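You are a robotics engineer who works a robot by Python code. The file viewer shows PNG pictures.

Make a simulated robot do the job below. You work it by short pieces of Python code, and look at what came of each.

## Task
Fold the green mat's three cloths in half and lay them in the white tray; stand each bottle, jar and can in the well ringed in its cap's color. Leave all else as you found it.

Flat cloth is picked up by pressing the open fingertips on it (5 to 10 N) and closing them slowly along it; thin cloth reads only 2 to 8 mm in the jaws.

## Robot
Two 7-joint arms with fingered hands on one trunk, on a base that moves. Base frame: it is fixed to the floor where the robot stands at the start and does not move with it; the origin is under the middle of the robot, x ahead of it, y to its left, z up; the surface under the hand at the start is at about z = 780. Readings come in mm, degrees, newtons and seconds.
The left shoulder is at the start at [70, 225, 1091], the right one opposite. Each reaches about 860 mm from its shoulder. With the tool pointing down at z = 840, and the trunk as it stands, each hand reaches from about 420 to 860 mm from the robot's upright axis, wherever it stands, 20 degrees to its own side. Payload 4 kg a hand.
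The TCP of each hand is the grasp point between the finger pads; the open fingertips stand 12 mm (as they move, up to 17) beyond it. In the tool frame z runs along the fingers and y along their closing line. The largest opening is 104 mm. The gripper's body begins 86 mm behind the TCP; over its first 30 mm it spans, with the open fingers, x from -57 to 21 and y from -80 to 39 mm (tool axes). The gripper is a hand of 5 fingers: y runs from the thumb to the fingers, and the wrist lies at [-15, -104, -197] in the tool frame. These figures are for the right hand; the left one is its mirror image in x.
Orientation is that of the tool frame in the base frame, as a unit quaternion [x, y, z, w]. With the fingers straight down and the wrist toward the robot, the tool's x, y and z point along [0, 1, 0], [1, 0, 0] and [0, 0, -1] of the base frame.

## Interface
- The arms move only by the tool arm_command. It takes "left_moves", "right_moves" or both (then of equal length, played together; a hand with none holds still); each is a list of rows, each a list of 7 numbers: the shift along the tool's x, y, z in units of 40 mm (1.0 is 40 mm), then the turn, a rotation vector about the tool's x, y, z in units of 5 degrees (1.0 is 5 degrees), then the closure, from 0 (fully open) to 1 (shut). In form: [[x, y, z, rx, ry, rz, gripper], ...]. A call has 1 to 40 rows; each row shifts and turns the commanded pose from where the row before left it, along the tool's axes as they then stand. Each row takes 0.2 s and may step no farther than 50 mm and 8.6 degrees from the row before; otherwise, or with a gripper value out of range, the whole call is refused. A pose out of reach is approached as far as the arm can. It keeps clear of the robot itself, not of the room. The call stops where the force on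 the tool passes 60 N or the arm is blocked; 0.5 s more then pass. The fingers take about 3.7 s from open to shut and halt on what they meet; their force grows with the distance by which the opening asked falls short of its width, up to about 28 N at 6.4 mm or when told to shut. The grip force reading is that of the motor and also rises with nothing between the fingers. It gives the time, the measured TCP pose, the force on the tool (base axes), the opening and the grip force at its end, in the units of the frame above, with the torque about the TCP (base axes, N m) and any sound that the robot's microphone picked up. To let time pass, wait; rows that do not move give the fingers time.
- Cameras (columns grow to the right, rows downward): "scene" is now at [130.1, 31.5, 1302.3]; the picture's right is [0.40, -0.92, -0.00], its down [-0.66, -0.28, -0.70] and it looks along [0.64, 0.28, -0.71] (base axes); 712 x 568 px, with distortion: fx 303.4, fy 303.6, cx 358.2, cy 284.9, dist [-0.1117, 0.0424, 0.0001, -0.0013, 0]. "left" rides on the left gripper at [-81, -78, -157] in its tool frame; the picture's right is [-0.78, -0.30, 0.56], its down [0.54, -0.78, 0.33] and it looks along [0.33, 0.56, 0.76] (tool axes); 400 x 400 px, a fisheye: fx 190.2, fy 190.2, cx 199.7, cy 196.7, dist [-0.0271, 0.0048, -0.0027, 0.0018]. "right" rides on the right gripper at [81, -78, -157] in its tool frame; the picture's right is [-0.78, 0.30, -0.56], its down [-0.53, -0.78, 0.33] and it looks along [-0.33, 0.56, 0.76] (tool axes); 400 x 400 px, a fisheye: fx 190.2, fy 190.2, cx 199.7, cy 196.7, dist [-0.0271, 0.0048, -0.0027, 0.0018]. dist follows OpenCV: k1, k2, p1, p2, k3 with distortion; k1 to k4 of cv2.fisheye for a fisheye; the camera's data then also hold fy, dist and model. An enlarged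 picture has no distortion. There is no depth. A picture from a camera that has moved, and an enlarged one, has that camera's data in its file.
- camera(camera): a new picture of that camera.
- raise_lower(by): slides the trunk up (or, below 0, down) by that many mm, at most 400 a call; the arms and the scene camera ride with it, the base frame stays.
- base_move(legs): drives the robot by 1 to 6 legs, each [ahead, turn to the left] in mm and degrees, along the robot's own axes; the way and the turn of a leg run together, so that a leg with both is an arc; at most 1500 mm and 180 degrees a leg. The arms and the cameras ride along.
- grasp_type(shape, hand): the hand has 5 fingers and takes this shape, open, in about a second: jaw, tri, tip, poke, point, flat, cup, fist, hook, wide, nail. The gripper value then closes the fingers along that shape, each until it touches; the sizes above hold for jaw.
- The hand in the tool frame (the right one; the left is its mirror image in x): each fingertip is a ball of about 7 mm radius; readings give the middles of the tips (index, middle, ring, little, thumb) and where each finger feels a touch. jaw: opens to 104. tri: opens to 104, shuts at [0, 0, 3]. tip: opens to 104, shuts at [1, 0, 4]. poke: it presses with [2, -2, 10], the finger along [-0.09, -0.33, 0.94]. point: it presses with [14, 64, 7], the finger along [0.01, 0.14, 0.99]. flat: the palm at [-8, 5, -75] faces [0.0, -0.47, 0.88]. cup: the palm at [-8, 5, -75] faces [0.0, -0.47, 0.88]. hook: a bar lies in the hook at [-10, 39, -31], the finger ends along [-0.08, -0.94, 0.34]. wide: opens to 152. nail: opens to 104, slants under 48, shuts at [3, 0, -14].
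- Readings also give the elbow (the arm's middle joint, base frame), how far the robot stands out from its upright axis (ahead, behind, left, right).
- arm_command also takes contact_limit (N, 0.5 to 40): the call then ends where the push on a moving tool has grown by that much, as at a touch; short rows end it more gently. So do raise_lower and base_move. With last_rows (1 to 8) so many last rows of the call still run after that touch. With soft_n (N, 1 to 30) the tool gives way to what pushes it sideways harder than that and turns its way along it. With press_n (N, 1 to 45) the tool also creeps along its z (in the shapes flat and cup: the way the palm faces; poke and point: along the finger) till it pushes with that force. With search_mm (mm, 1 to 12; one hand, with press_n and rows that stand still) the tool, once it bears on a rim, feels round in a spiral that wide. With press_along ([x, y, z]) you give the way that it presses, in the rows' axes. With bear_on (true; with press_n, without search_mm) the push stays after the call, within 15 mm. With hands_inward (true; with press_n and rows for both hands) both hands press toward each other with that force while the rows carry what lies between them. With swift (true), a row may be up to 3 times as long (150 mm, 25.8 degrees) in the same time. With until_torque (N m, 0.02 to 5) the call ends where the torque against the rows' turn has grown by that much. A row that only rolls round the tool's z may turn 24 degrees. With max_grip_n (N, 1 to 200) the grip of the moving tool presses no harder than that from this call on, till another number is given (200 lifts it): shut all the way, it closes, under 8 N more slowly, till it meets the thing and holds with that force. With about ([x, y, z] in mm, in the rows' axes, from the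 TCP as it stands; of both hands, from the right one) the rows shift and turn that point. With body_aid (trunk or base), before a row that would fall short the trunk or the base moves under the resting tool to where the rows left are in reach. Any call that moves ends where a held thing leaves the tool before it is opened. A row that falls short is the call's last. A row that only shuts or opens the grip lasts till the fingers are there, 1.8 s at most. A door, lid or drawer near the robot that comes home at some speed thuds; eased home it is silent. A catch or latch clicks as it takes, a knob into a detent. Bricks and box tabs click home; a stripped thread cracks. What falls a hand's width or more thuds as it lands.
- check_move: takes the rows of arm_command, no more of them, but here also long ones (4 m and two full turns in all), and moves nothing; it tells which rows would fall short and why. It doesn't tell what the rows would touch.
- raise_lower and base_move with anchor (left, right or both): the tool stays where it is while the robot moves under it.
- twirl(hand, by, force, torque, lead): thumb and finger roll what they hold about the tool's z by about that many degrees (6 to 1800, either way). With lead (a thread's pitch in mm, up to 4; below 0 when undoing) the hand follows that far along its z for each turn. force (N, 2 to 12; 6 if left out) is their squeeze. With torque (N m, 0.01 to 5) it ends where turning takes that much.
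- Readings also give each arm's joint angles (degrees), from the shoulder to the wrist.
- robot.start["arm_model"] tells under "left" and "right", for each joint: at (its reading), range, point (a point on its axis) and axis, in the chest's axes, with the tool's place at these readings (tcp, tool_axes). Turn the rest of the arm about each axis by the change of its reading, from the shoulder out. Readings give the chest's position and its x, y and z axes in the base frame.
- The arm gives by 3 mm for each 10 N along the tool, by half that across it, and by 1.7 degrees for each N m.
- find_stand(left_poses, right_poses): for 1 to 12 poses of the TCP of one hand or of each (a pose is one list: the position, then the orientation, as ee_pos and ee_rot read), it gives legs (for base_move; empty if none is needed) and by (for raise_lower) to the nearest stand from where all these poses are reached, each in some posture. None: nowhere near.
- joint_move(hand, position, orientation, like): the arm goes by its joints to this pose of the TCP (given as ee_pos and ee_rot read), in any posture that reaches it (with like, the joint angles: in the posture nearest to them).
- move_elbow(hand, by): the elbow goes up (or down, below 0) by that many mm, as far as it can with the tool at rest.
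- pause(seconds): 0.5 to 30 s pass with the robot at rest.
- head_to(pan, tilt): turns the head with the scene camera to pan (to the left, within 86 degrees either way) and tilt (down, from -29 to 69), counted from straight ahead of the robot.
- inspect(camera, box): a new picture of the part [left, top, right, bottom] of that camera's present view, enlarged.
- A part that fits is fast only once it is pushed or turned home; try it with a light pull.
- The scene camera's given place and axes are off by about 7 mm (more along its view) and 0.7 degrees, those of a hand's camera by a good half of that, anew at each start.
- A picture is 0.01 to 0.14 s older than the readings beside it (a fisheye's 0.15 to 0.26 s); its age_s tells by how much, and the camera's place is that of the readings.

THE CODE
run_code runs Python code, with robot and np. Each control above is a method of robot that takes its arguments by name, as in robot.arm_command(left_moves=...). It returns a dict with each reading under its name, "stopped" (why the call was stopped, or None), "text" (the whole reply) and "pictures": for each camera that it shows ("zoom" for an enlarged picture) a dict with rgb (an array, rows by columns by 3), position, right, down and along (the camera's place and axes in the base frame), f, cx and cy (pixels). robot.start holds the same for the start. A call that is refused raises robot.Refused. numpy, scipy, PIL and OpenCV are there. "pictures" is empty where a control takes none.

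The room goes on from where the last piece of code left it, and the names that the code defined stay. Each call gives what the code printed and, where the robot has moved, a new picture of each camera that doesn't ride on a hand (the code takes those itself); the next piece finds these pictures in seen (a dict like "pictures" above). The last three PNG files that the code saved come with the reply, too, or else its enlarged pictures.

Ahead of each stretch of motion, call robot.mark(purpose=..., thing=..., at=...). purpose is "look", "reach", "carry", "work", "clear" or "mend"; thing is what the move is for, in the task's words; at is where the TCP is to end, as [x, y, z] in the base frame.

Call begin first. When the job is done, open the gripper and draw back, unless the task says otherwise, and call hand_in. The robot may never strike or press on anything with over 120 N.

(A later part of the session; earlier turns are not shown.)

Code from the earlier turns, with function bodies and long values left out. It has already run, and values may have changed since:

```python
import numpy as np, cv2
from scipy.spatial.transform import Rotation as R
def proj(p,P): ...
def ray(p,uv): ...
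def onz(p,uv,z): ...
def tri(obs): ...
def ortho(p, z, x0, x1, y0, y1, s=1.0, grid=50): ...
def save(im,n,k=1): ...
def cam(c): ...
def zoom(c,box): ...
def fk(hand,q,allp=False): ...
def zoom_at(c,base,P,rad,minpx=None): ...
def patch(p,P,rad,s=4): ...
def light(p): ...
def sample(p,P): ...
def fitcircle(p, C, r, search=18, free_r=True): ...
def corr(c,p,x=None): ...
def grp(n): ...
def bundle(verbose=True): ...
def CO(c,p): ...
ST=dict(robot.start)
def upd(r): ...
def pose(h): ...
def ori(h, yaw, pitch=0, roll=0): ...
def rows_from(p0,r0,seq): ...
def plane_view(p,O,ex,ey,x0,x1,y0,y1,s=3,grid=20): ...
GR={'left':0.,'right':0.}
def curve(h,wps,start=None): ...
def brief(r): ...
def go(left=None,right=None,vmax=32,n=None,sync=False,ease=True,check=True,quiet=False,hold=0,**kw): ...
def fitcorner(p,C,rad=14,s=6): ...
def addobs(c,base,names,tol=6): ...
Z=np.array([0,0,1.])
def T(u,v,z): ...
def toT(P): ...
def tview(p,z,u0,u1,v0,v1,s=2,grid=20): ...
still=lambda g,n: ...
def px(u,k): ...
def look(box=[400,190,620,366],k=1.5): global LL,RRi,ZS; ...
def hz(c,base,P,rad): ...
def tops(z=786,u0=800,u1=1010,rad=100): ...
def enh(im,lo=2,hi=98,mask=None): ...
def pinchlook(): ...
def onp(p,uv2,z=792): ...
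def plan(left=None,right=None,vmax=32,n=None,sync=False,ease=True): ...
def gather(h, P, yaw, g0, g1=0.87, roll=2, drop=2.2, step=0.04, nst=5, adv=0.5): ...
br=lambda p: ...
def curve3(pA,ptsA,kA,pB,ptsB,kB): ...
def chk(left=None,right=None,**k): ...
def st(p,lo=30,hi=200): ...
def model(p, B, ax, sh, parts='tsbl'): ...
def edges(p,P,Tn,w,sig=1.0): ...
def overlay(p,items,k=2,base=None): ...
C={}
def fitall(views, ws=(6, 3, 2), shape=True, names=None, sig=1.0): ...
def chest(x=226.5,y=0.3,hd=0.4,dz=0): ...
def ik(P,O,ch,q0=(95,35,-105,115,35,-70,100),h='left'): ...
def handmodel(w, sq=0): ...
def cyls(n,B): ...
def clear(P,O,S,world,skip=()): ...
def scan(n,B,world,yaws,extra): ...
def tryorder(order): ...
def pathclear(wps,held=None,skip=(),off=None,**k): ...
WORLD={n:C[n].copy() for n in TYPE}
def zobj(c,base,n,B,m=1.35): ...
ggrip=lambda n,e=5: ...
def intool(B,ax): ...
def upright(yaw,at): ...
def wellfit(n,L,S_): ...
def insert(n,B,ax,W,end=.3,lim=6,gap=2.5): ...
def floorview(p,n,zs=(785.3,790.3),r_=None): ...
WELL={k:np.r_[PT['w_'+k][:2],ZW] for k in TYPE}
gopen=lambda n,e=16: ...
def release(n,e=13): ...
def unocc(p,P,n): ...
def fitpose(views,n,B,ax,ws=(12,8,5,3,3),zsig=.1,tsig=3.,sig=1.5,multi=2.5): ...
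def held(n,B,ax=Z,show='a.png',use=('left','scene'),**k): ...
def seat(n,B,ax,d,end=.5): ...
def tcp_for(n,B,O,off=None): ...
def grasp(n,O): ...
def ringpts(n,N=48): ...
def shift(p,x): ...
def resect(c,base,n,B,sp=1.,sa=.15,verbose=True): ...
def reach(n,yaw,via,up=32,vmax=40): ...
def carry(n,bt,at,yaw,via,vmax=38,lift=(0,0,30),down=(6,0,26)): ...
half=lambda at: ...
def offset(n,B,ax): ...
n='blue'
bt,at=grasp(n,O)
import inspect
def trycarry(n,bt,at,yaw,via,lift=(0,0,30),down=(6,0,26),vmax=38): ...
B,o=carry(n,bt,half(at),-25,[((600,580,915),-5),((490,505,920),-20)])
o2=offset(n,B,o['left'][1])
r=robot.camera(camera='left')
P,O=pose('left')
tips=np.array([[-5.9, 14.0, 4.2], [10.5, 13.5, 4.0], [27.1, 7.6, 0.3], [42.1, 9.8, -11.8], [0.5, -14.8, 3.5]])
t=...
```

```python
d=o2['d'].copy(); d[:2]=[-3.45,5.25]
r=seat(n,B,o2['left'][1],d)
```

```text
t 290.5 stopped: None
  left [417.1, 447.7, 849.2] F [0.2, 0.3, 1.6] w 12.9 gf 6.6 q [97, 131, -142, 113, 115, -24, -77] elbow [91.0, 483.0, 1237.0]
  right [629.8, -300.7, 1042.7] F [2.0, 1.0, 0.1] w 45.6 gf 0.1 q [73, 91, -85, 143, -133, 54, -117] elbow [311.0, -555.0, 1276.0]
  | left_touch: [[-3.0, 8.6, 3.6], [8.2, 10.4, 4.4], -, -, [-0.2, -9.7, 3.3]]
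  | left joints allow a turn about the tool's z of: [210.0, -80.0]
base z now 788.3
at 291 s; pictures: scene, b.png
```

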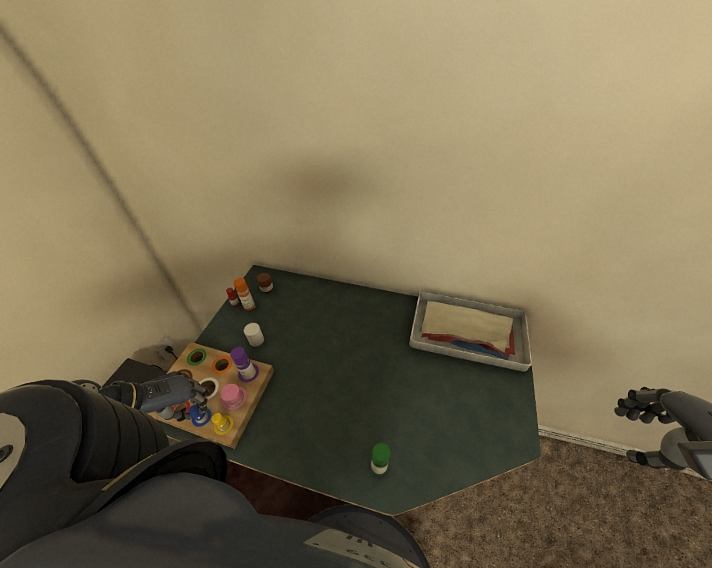

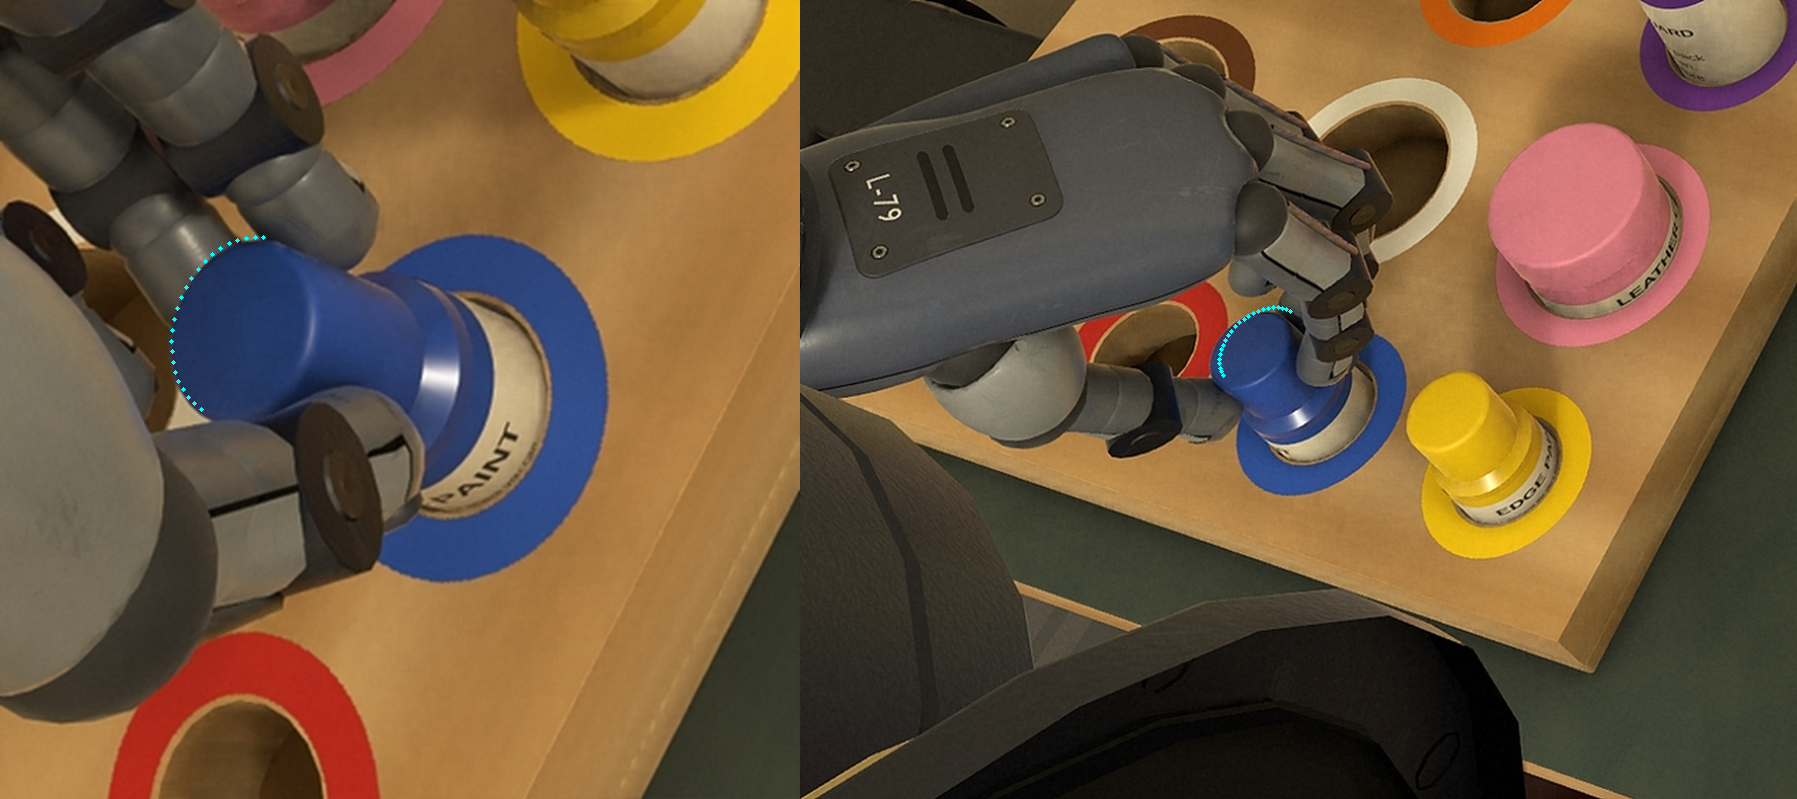

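```python
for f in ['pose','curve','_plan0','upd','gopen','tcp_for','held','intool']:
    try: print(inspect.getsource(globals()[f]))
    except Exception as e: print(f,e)
import re, json
def tipsat(row):
    t=robot.check_move(left_moves=[row])['text']; return np.array(json.loads(t[t.index('(base frame): ')+14:].split('\n')[0]))
def cmdO():
    g=GR['left']; A=[]
    for i in range(3):
        v=[0,0,0]; v[i]=40; a=tipsat(v+[0,0,0,g]); v[i]=-40; b=tipsat(v+[0,0,0,g]); A.append((a-b).mean(0)/3200)
    return R.from_matrix(np.array(A).T)
print((cmdO()*pose('left')[1].inv()).as_rotvec(degrees=True).round(2))
```

```text
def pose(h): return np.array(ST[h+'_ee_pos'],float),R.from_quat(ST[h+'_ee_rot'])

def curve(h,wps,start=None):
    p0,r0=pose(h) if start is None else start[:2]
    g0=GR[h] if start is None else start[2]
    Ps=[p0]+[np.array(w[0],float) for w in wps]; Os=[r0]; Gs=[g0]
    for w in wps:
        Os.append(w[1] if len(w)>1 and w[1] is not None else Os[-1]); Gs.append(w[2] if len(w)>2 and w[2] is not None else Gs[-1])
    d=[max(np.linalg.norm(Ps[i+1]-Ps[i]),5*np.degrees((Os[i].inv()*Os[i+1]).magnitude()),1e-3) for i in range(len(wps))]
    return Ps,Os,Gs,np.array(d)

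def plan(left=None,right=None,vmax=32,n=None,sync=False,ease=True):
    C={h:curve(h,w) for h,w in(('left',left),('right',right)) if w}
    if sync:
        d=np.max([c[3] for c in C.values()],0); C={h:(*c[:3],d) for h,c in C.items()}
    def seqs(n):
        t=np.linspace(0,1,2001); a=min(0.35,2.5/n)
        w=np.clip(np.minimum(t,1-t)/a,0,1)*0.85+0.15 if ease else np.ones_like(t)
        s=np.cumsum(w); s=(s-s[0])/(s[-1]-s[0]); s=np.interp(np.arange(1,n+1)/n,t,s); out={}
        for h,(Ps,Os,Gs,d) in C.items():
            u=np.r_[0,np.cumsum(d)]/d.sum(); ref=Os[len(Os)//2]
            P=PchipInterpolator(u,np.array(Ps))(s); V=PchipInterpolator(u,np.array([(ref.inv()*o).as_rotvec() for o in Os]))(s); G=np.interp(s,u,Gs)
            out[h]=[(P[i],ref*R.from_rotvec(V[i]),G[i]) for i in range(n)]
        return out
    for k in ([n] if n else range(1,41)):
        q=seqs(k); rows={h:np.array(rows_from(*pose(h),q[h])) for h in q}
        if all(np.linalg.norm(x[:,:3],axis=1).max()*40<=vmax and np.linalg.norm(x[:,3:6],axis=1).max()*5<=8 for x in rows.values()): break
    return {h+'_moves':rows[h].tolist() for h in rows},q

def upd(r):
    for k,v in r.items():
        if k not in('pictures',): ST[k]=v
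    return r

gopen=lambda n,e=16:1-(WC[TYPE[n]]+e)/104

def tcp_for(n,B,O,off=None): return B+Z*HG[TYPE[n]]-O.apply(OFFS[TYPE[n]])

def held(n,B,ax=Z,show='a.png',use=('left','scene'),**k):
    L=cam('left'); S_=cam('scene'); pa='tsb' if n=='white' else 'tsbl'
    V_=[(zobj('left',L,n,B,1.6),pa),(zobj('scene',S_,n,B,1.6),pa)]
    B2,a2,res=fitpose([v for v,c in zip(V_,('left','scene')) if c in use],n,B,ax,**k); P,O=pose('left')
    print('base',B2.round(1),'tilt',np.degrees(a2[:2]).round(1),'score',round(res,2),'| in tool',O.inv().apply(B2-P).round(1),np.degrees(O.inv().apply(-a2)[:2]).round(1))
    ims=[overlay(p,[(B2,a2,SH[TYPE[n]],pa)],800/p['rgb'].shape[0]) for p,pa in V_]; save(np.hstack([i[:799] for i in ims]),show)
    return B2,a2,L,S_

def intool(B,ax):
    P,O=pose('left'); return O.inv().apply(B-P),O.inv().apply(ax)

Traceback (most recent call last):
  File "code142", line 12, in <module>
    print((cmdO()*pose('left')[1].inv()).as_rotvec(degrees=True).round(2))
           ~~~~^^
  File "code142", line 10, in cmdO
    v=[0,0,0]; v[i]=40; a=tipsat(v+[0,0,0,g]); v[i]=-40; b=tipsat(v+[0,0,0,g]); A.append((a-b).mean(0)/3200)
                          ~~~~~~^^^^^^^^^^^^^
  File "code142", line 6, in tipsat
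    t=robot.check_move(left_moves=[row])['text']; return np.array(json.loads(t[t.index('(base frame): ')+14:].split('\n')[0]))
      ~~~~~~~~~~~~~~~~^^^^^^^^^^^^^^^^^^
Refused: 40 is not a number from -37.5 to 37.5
at 291 s; pictures: none, as the robot has not moved
```

```python
def cmdO():
    g=GR['left']; A=[]
    for i in range(3):
        v=[0,0,0]; v[i]=15; a=tipsat(v+[0,0,0,g]); v[i]=-15; b=tipsat(v+[0,0,0,g]); A.append((a-b).mean(0)/1200)
    return R.from_matrix(np.array(A).T)
def sync_cmd():
    Oc=cmdO(); P,O=pose('left'); tips=np.array(ST['left_fingertips']); Pc=(tipsat([0,0,0,0,0,0,GR['left']])-Oc.apply(tips)).mean(0)
    print('cmd - measured',(Pc-P).round(1),(Oc*O.inv()).as_rotvec(degrees=True).round(2)); ST['left_ee_rot']=Oc.as_quat().tolist(); return Pc,Oc
_=sync_cmd()
P,O=pose('left'); g=gopen('blue',13); W0=WORLD['blue'].copy(); WORLD['blue']=WELL['blue'].copy(); g0=GR['left']; GR['left']=g
for yaw in (5,10,15,20):
    Og=ori('left',yaw); Pg=tcp_for('red',C['red'],Og)
    for via in ([(np.array([500,520,925.]),ori('left',-12),gopen('red')),(np.array([660,625,925.]),ori('left',yaw-3),gopen('red'))],
                [(np.array([500,520,925.]),ori('left',-12),gopen('red')),(np.array([660,625,940.]),ori('left',yaw-3),gopen('red'))]):
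        wl=[(P+Z*30,O,g)]+via+[(Pg+Z*32,Og,gopen('red'))]
        print(yaw,pathclear(wl),pathclear(wl+[(Pg,Og,gopen('red'))]),chk(left=wl+[(Pg,Og,gopen('red'))],vmax=36)[1][:200].split('\n')[0],Pg.round(1))
GR['left']=g0
```

```text
cmd - measured [-0.3 -0.6  0.2] [-0.15  0.18  0.04]
5 (np.float64(2.5), 'blue', 0, 'hand') (np.float64(2.5), 'blue', 0, 'hand') every row is in reach [744.1 625.  840.8]
5 (np.float64(2.5), 'blue', 0, 'hand') (np.float64(2.5), 'blue', 0, 'hand') every row is in reach [744.1 625.  840.8]
10 (np.float64(2.5), 'blue', 0, 'hand') (np.float64(2.5), 'blue', 0, 'hand') every row is in reach [744.4 624.8 840.8]
10 (np.float64(2.5), 'blue', 0, 'hand') (np.float64(2.5), 'blue', 0, 'hand') every row is in reach [744.4 624.8 840.8]
15 (np.float64(2.5), 'blue', 0, 'hand') (np.float64(2.5), 'blue', 0, 'hand') every row is in reach [744.7 624.7 840.8]
15 (np.float64(2.5), 'blue', 0, 'hand') (np.float64(2.5), 'blue', 0, 'hand') every row is in reach [744.7 624.7 840.8]
20 (np.float64(2.5), 'blue', 0, 'hand') (np.float64(2.5), 'blue', 0, 'hand') every row is in reach [745.  624.5 840.8]
20 (np.float64(2.5), 'blue', 0, 'hand') (np.float64(2.5), 'blue', 0, 'hand') every row is in reach [745.  624.5 840.8]
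at 291 s; pictures: scene
```

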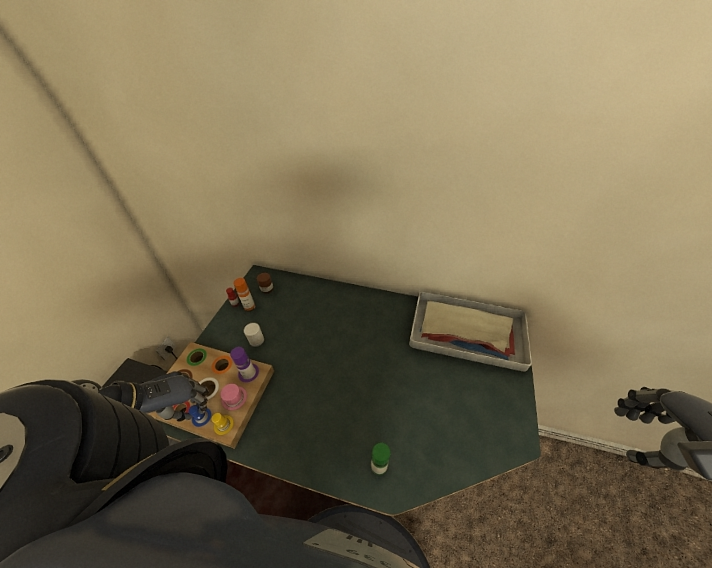

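```python
GR['left']=g
for yaw in (5,10,15,20):
    Og=ori('left',yaw); Pg=tcp_for('red',C['red'],Og)
    for via in ([(np.array([500,520,915.]),ori('left',-12),gopen('red')),(np.array([660,622,915.]),ori('left',yaw-3),gopen('red'))],
                [(np.array([500,520,925.]),ori('left',-12),gopen('red')),(np.array([660,625,925.]),ori('left',yaw-3),gopen('red'))]):
        wl=[(P+Z*30,O,g)]+via+[(Pg+Z*32,Og,gopen('red'))]
        print(yaw,pathclear(wl+[(Pg,Og,gopen('red'))],skip=('blue','red')))
GR['left']=g0; WORLD['blue']=W0
```

```text
5 (np.float64(19.8), 'orange', 39, 'hand')
5 (np.float64(19.8), 'orange', 39, 'hand')
10 (np.float64(21.8), 'orange', 33, 'hand')
10 (np.float64(22.1), 'yellow', 0, 'hand')
15 (np.float64(22.1), 'yellow', 0, 'hand')
15 (np.float64(22.1), 'yellow', 0, 'hand')
20 (np.float64(20.7), 'orange', 39, 'hand')
20 (np.float64(20.7), 'orange', 39, 'hand')
at 291 s; pictures: none, as the robot has not moved
```

```python
P,O,g=release('blue',13); _=sync_cmd(); P,O=pose('left'); n='red'
O=reach(n,12,[(P+Z*30,O,g),(np.array([500,520,920.]),ori('left',-12),gopen(n)),(np.array([660,623,920.]),ori('left',9),gopen(n))],vmax=36)
```

```text
released None 25.2 None
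cmd - measured [-0.1 -0.8  0. ] [-0.15  0.18  0.03]
clear (np.float64(1.8), 'blue', 0, 'hand')
t 295.8 stopped: None
  left [744.2, 624.3, 872.6] F [0.4, -0.5, 0.9] w 28.6 gf 0.0 q [60, 73, -94, 59, 110, -21, -12] elbow [393.0, 536.0, 1220.0]
  right [629.8, -300.7, 1042.7] F [0.8, 0.2, 1.2] w 45.6 gf 0.0 q [73, 91, -85, 143, -133, 54, -117] elbow [311.0, -555.0, 1276.0]
  | left joints allow a turn about the tool's z of: [0.0, 0.0]
moved by [-0.1 -0.1 -0. ] score 0.82
at 296 s; pictures: scene, c.png
```

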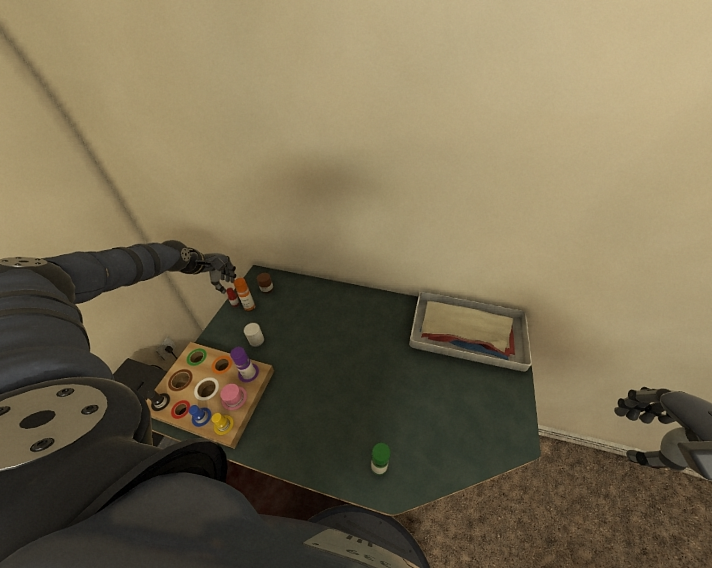

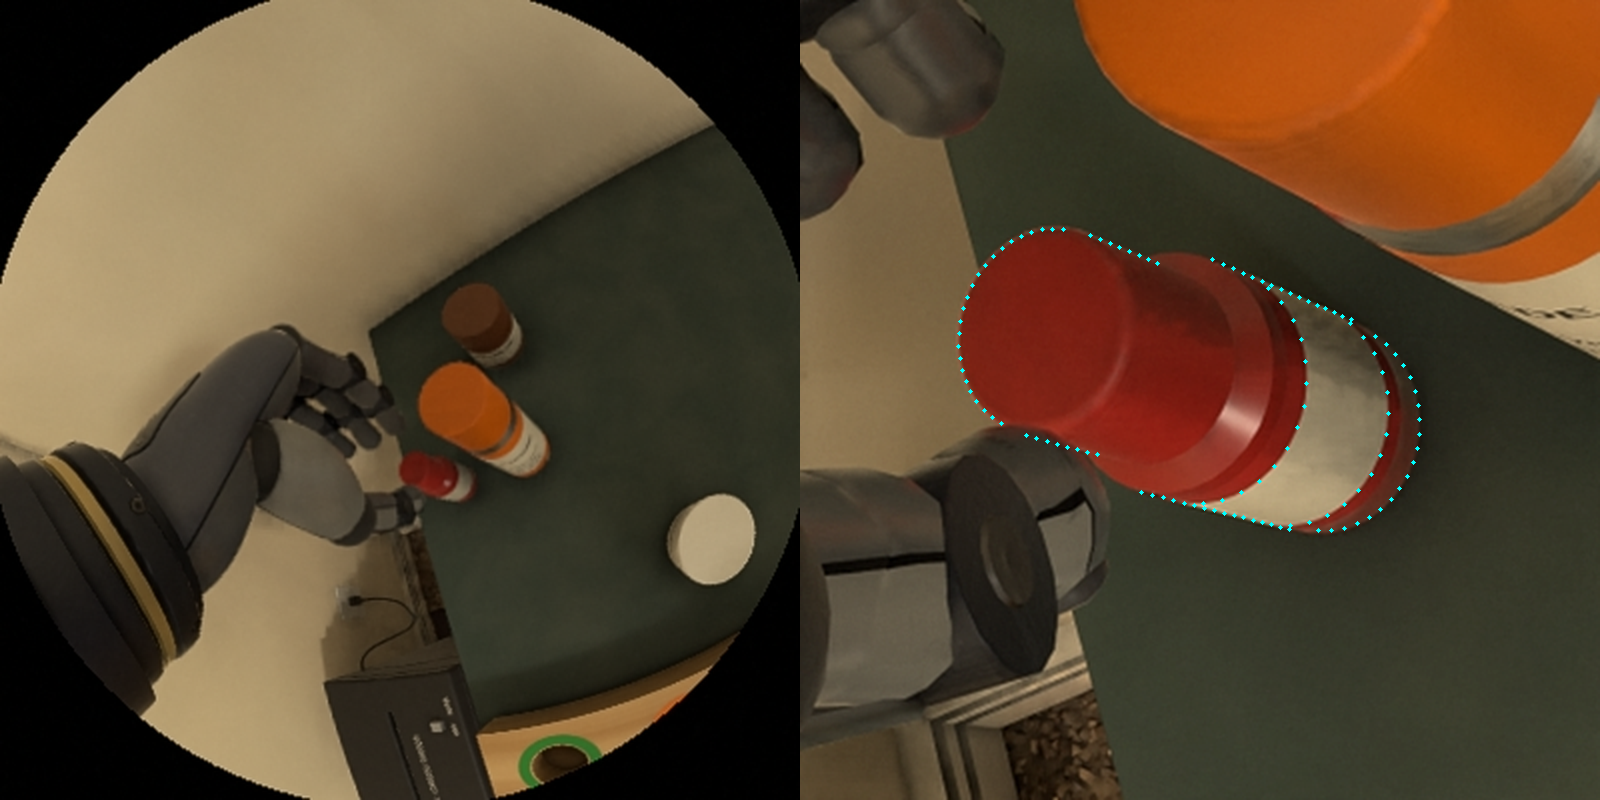

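```python
bt,at=grasp(n,O); _=sync_cmd()
for via in ([((640,610,910),0),((490,545,915),-15)],):
    print(trycarry(n,bt,half(at),-22,via,lift=(-4,3,30)))
```

```text
None [745.2, 623.7, 841.1] [-0.4, 0.1, 0.5] 12.2 7.9 [[-3.0, 9.1, 3.7], [8.4, 11.7, 4.3], None, None, [2.4, -9.9, 3.0]]
[[-6.2, 13.0, 3.9], [10.6, 15.2, 3.9], [28.2, 7.8, -0.1], [43.2, 10.6, -12.3], [-0.2, -14.0, 3.4]] aim [744.4 624.6 840.8]
base [745.2 627.9 780.3] tilt [2.1 0.7] score 0.86 | in tool [ 3.9  0.6 60.8] [-0.4 -2.4]
cmd - measured [-0.5  0.2  0. ] [-0.81 -0.08 -0.37]
((np.float64(18.7), 'orange', 0, 'hand'), (16, 'every row is in reach\nleft fingertips at the last pose, as now bent (base frame): [[418.0, 495.0, 873.0], [426.0, 510.0, 873.0], [426.0, 529.0, 877.0], [433.0, 542.0, 889.0], [395.0, 511.0, 873.0]]'), array([408.2, 505.9, 876.6]))
at 299 s; pictures: scene, a.png
```

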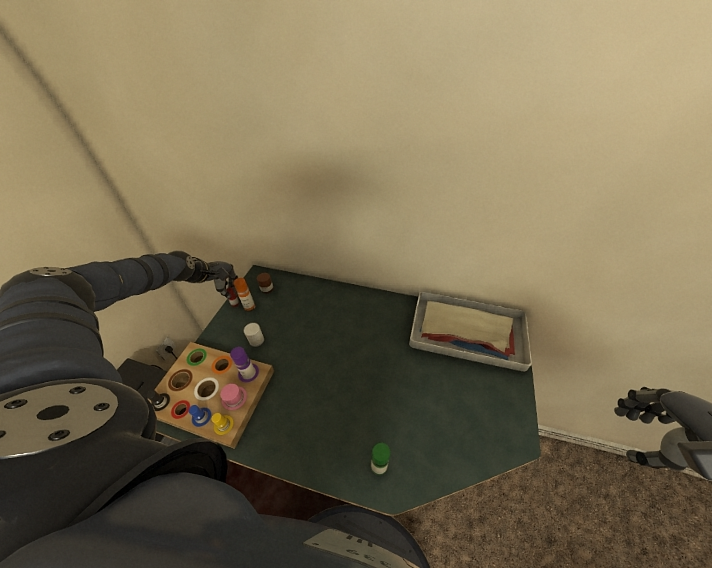

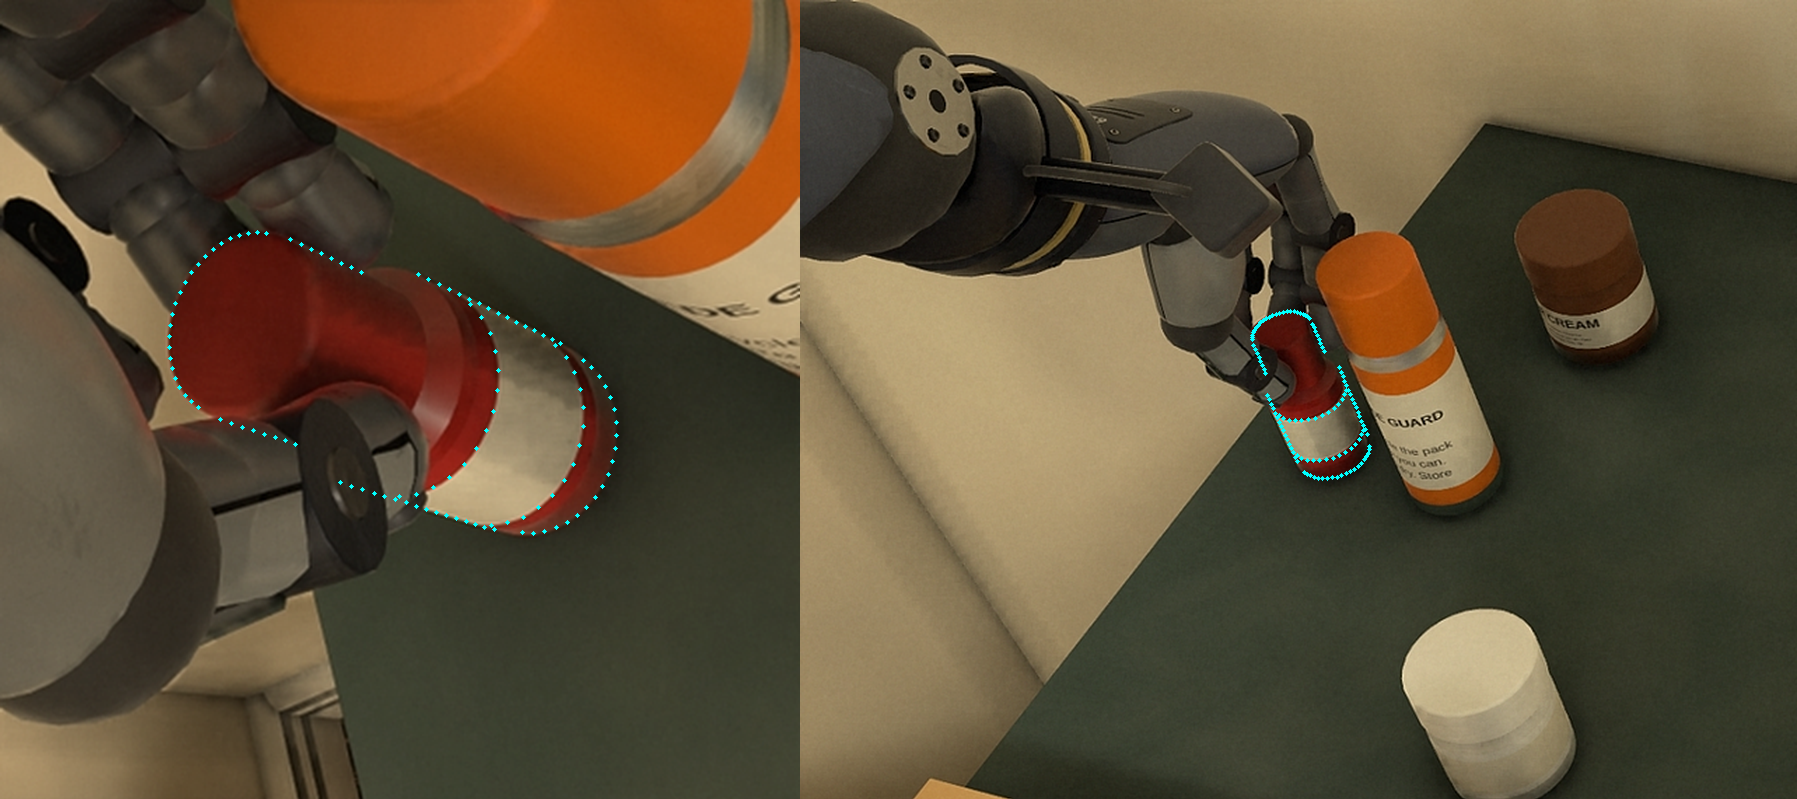

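```python
B,o=carry(n,bt,half(at),-22,[((640,612,912),0),((490,545,915),-15)],lift=(-4,3,30))
```

```text
clear (np.float64(18.7), 'orange', 0, 'hand')
t 303.2 stopped: None
  left [408.4, 506.4, 876.9] F [-0.2, -1.0, 0.6] w 10.9 gf 9.8 q [90, 129, -132, 106, 131, -30, -84] elbow [98.0, 491.0, 1266.0]
  right [629.7, -300.7, 1042.7] F [0.1, -2.7, -1.2] w 45.6 gf 0.0 q [73, 91, -85, 143, -133, 54, -117] elbow [311.0, -555.0, 1276.0]
  | left_mean force: [-0.41, 0.15, 0.88]
  | left_touch: [[-3.5, 9.1, 4.4], [9.0, 11.6, 4.4], -, -, [1.5, -9.1, 2.8]]
  | right_mean force: [0.07, -2.72, -1.0]
  | left joints allow a turn about the tool's z of: [170.0, -70.0]
[[-5.9, 12.8, 5.0], [12.1, 14.7, 4.3], [28.2, 7.8, -0.1], [43.2, 10.6, -12.3], [-0.2, -14.0, 3.4]]
well left [ 0.43 -0.87] 22.57 0.78
well scene [-0.25 -0.  ] 22.58 0.69
left off [1.37 2.69 5.85] tilt [-0.3 -1.6] 0.83
scene off [0.55 3.52 5.85] tilt [-0.4 -1.5] 0.75
combined offset, lift in hand [0.6  2.48 1.22]
at 303 s; pictures: scene, a.png
```

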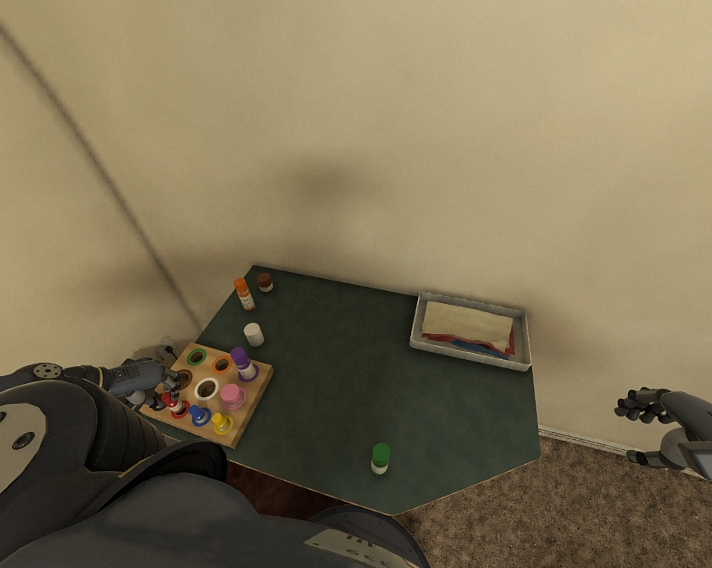

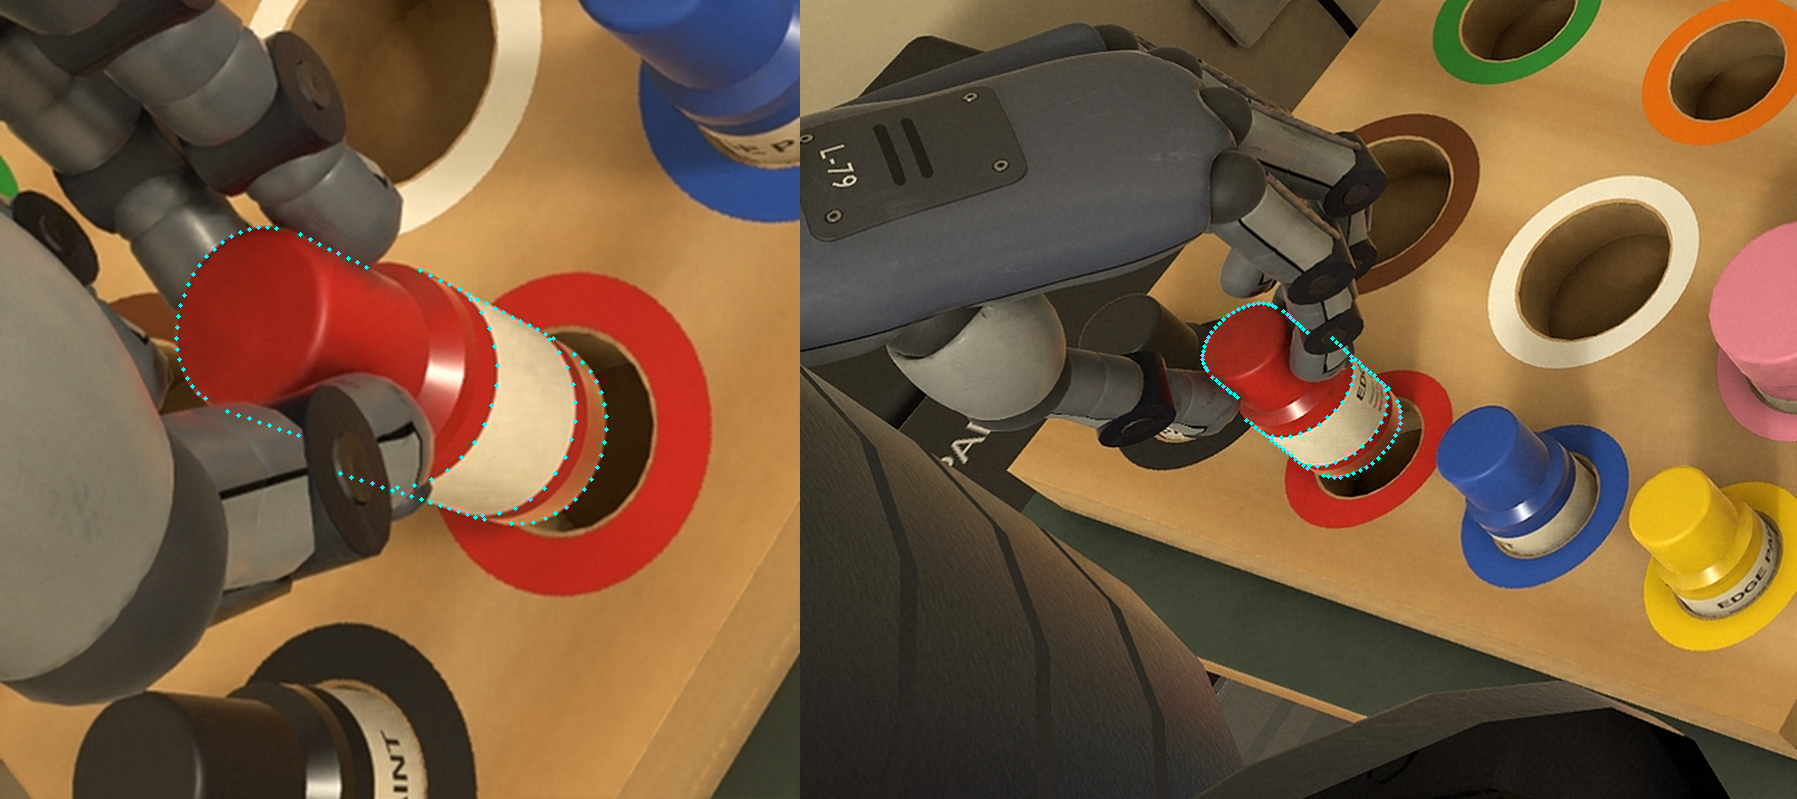

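```python
d=o['d'].copy(); d[:2]=[0.75,2.55]
r=seat(n,B,o['left'][1],d)
```

```text
t 305.0 stopped: None
  left [407.4, 505.4, 849.4] F [0.2, 0.2, 1.0] w 11.2 gf 10.0 q [95, 128, -139, 102, 133, -30, -88] elbow [105.0, 494.0, 1246.0]
  right [629.8, -300.5, 1042.7] F [0.1, -2.7, -1.2] w 45.6 gf 0.1 q [73, 91, -85, 143, -133, 54, -117] elbow [311.0, -555.0, 1276.0]
  | left_touch: [[-4.4, 9.1, 3.9], [7.9, 10.0, 4.0], -, -, [1.5, -8.8, 3.3]]
  | left joints allow a turn about the tool's z of: [170.0, -70.0]
base z now 788.6
at 305 s; pictures: scene, b.png
```

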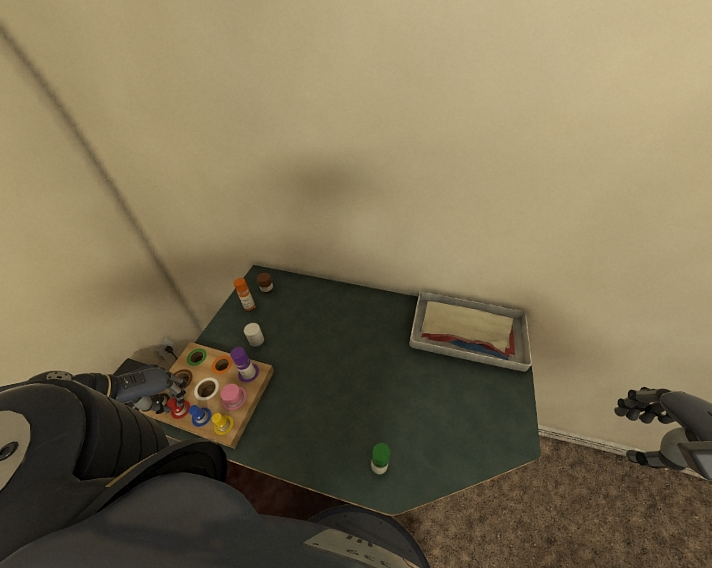

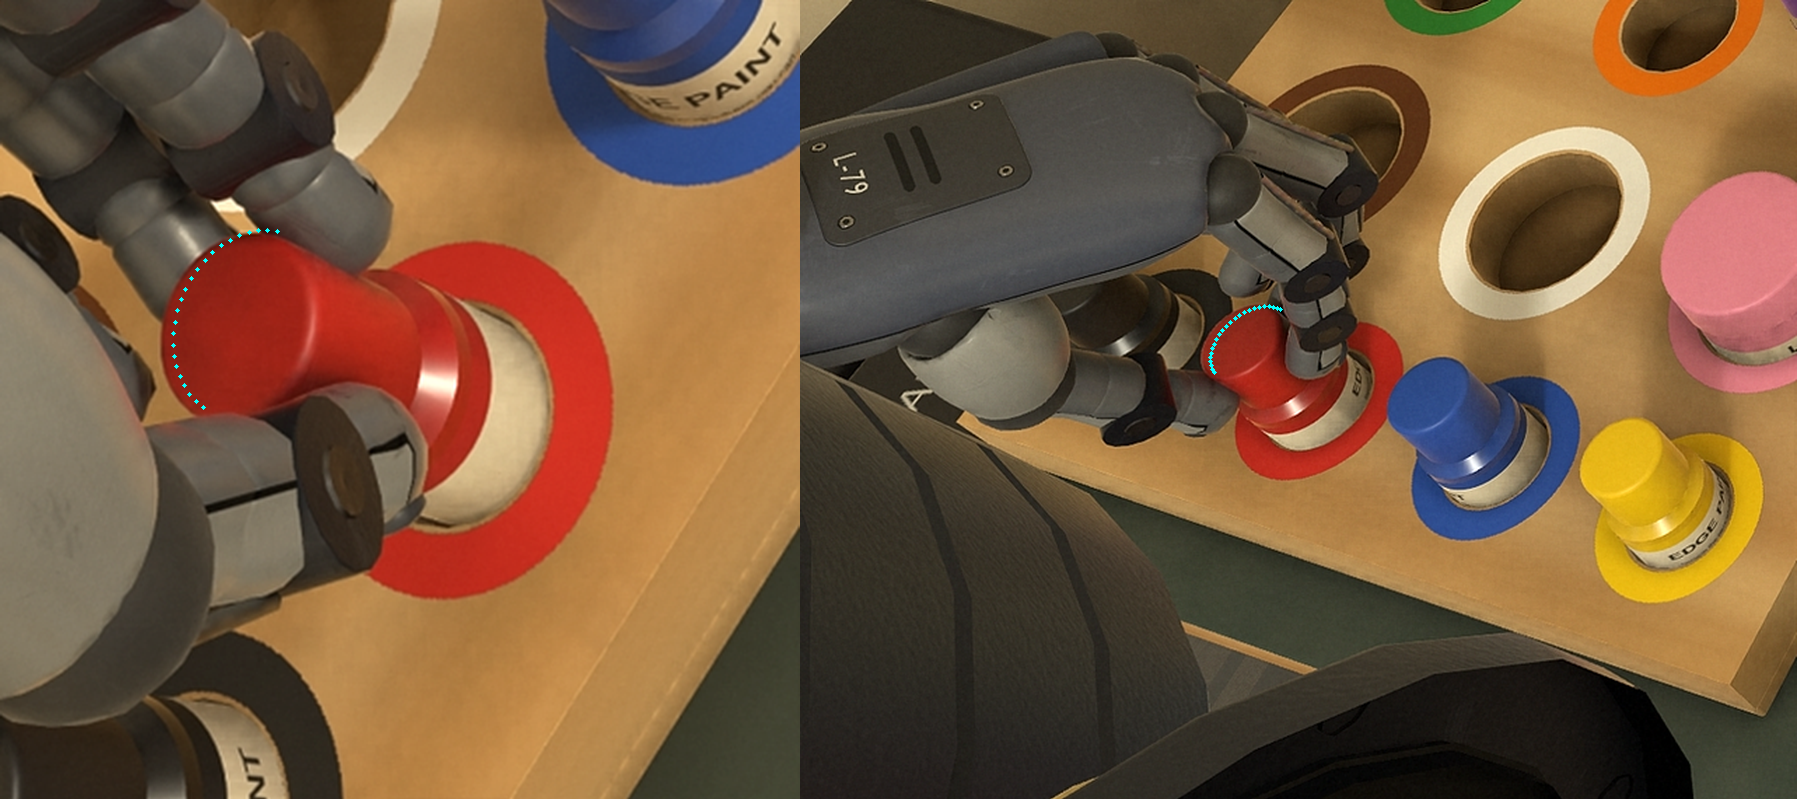

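```python
def tryreach(prev,e,n,yaw,via,up=32,vmax=36):
    P,O=pose('left'); g=gopen(prev,e); W0=WORLD[prev].copy(); WORLD[prev]=WELL[prev].copy(); g0=GR['left']; GR['left']=g
    try:
        Og=ori('left',yaw); Pg=tcp_for(n,C[n],Og)
        wl=[(P+Z*30,O,g)]+[(np.array(p,float),ori('left',y),gopen(n)) for p,y in via]+[(Pg+Z*up,Og,gopen(n))]
        c=chk(left=wl+[(Pg,Og,gopen(n))],vmax=vmax)
        return pathclear(wl),pathclear(wl+[(Pg,Og,gopen(n))],skip=(prev,n)),c[0],c[1][:300].split('\n')[0]
    finally: GR['left']=g0; WORLD[prev]=W0
def placeclear(n,yaw,e=16,W=None):
    O=ori('left',yaw); Pg=tcp_for(n,WELL[n],O); W=dict(WORLD if W is None else W)
    return clear(Pg,O,handmodel(104*(1-gopen(n,e)),0),W,(n,))
for yaw in (-10,0,10):
    print(yaw,tryreach('red',13,'white',yaw,[((500,520,900),-12),((610,505,890),yaw)]))
W=dict(WORLD); W['red']=WELL['red']
for yaw in range(-50,41,10): print(yaw,placeclear('white',yaw,W=W))
```

```text
-10 ((np.float64(1.3), 'red', 0, 'hand'), (np.float64(22.7), 'blue', 0, 'hand'), 15, 'every row is in reach')
0 ((np.float64(1.3), 'red', 0, 'hand'), (np.float64(22.7), 'blue', 0, 'hand'), 15, 'every row is in reach')
10 ((np.float64(1.3), 'red', 0, 'hand'), (np.float64(22.7), 'blue', 0, 'hand'), 15, 'every row is in reach')
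-50 (np.float64(11.676293980530765), 'pink')
-40 (np.float64(13.542993283452827), 'red')
-30 (np.float64(9.834250623490917), 'red')
-20 (np.float64(8.75183297217136), 'red')
-10 (np.float64(10.595099839329958), 'red')
0 (np.float64(14.873131860083934), 'red')
10 (np.float64(13.71062993479963), 'blue')
20 (np.float64(9.92919504155752), 'blue')
30 (np.float64(8.751925398138368), 'blue')
40 (np.float64(10.503114368589902), 'blue')
at 305 s; pictures: scene
```

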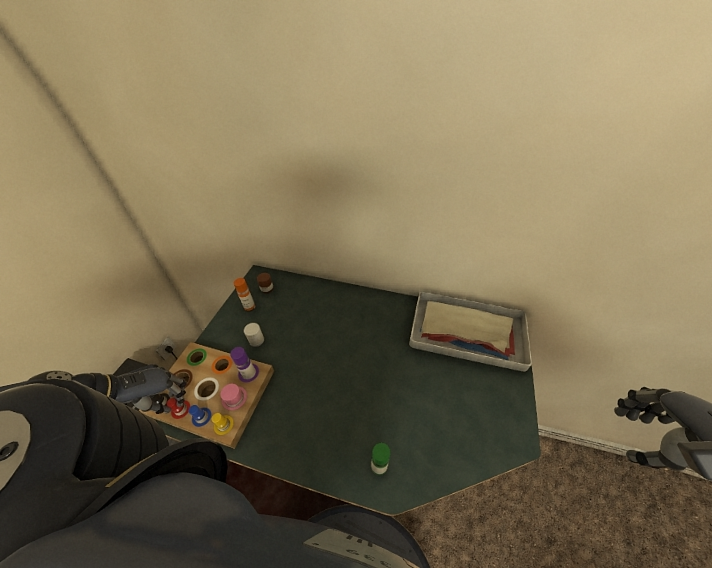

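```python
P,O,g=release('red',14); _=sync_cmd(); P,O=pose('left'); n='white'
O=reach(n,0,[(P+Z*30,O,g),(np.array([500,520,900.]),ori('left',-12),(g+gopen(n))/2),(np.array([610,505,892.]),ori('left',-2),gopen(n))],vmax=34)
```

```text
released None 29.2 None
cmd - measured [ 0.3 -0.3 -0.6] [-0.1   0.28 -0.07]
clear (np.float64(1.6), 'red', 0, 'hand')
t 310.7 stopped: None
  left [661.7, 476.0, 863.5] F [-0.2, 0.2, -0.2] w 49.6 gf 0.2 q [-60, 113, -1, 98, 146, 13, -33] elbow [415.0, 530.0, 1325.0]
  right [629.9, -300.7, 1042.6] F [0.1, -0.4, 0.3] w 45.6 gf 0.0 q [73, 91, -85, 143, -133, 54, -117] elbow [311.0, -555.0, 1277.0]
  | left joints allow a turn about the tool's z of: [20.0, -20.0]
moved by [ 0.4 -0.1  0. ] score 0.79
at 311 s; pictures: scene, c.png
```

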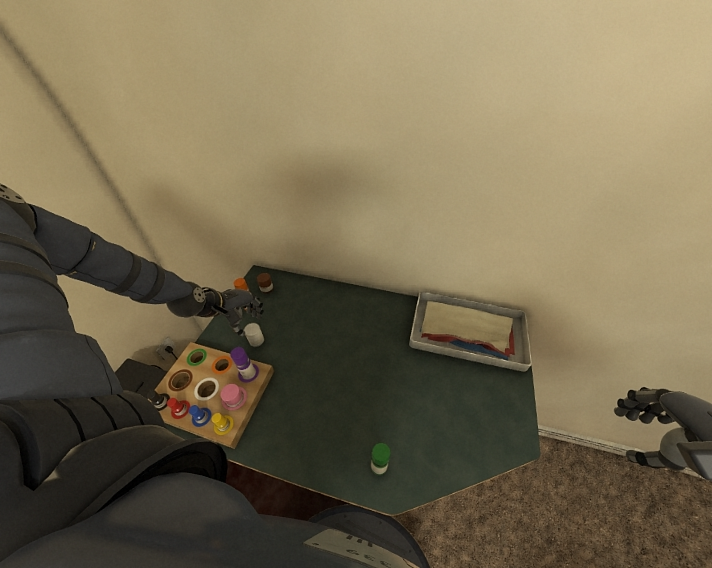

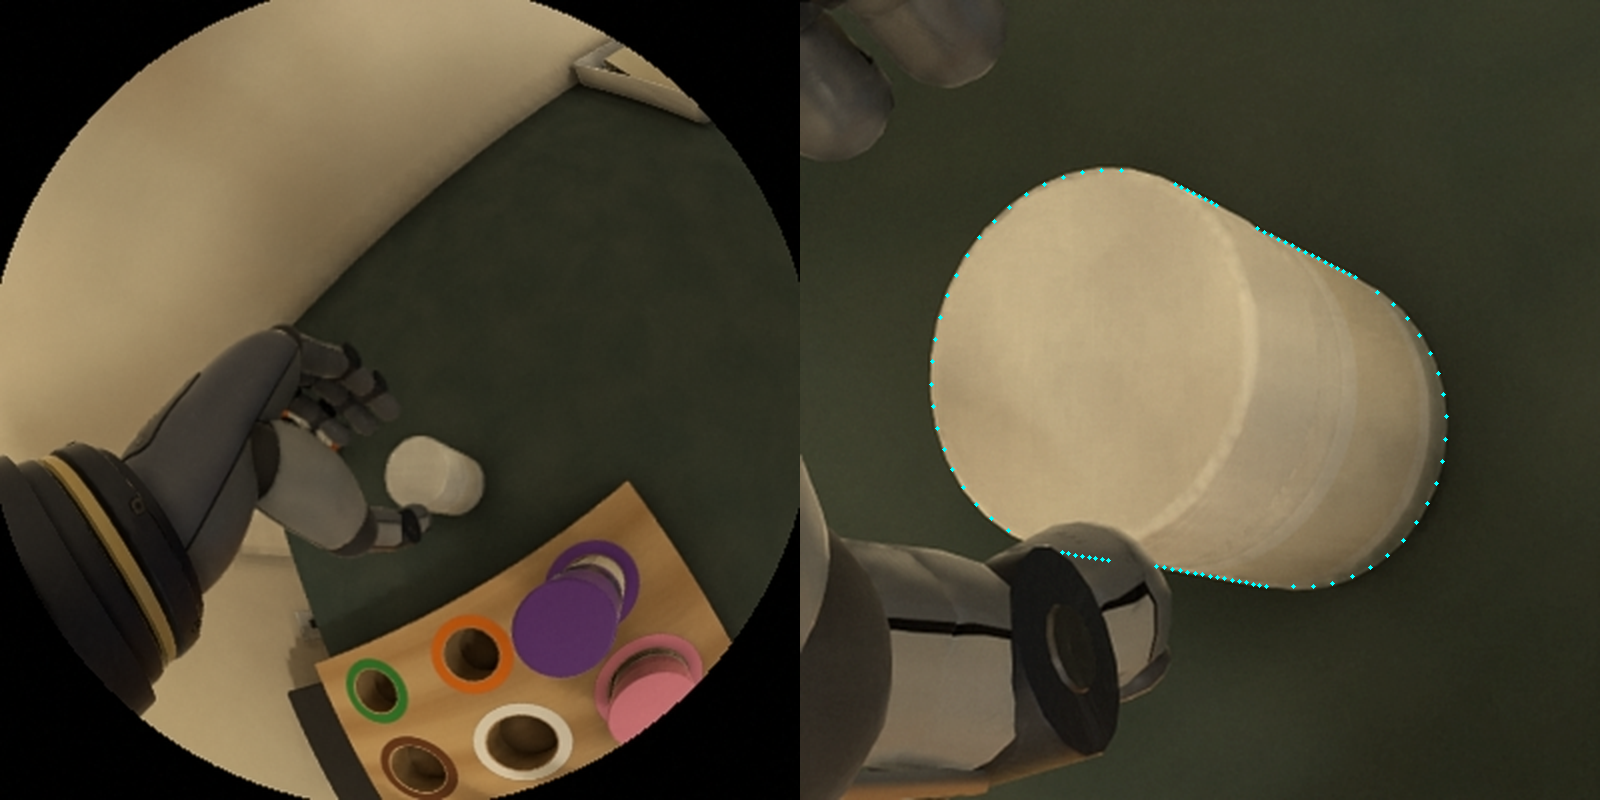

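```python
Pg=tcp_for(n,C[n],O); 
for yaw in (3,-40):
    Op=ori('left',yaw); Pw=tcp_for(n,WELL[n],Op)
    wl=[(Pg,O,1),(Pg+[0,3,40],O,1),(np.array([570,500,905.]),ori('left',yaw/2),1),(Pw+[6,0,53],Op,1),(Pw+Z*27,Op,1),(Pw,Op,1)]
    print(yaw,chk(left=wl,vmax=36)[1][:500])
bt,at=grasp(n,O); _=sync_cmd()
for via in ([((575,500,905),1)],[((575,510,905),1)]):
    print(trycarry(n,bt,at,3,via,lift=(-2,3,40)))
```

```text
3 left hand would fall short: row 2 (row 2: joint 1 at its end (1 is at the shoulder); short by 7.0 mm and 0.0 degrees; another posture of the arm reaches the last pose; with body_aid the robot looks for a place from which the rows are in reach)
left fingertips at the last pose, as now bent (base frame): [[511.0, 481.0, 835.0], [510.0, 498.0, 835.0], [510.0, 515.0, 839.0], [511.0, 531.0, 851.0], [446.0, 484.0, 836.0]]
-40 left hand would fall short: row 2 (row 2: joint 1 at its end (1 is at the shoulder); short by 7.0 mm and 0.0 degrees; another posture of the arm reaches the last pose; with body_aid the robot looks for a place from which the rows are in reach)
left fingertips at the last pose, as now bent (base frame): [[497.0, 462.0, 835.0], [508.0, 475.0, 835.0], [520.0, 487.0, 839.0], [531.0, 497.0, 851.0], [451.0, 508.0, 836.0]]
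Traceback (most recent call last):
  File "code151", line 6, in <module>
    bt,at=grasp(n,O); _=sync_cmd()
          ~~~~~^^^^^
  File "code125", line 2, in grasp
    Pg=tcp_for(n,C[n],O); r=go(left=[(Pg,O,GR['left'])],vmax=16,quiet=True)
                            ~~^^^^^^^^^^^^^^^^^^^^^^^^^^^^^^^^^^^^^^^^^^^^^
  File "code14", line 41, in go
    if not t.startswith('every row is in reach'): raise RuntimeError(t)
                                                  ^^^^^^^^^^^^^^^^^^^^^
RuntimeError: left hand would fall short: row 2 (row 2: joint 1 at its end (1 is at the shoulder); short by 7.0 mm and 0.0 degrees; another posture of the arm reaches the last pose; with body_aid the robot looks for a place from which the rows are in reach)
left fingertips at the last pose, as now bent (base frame): [[694.0, 469.0, 827.0], [694.0, 486.0, 827.0], [695.0, 503.0, 831.0], [697.0, 518.0, 843.0], [629.0, 475.0, 828.0]]
at 311 s; pictures: scene
```

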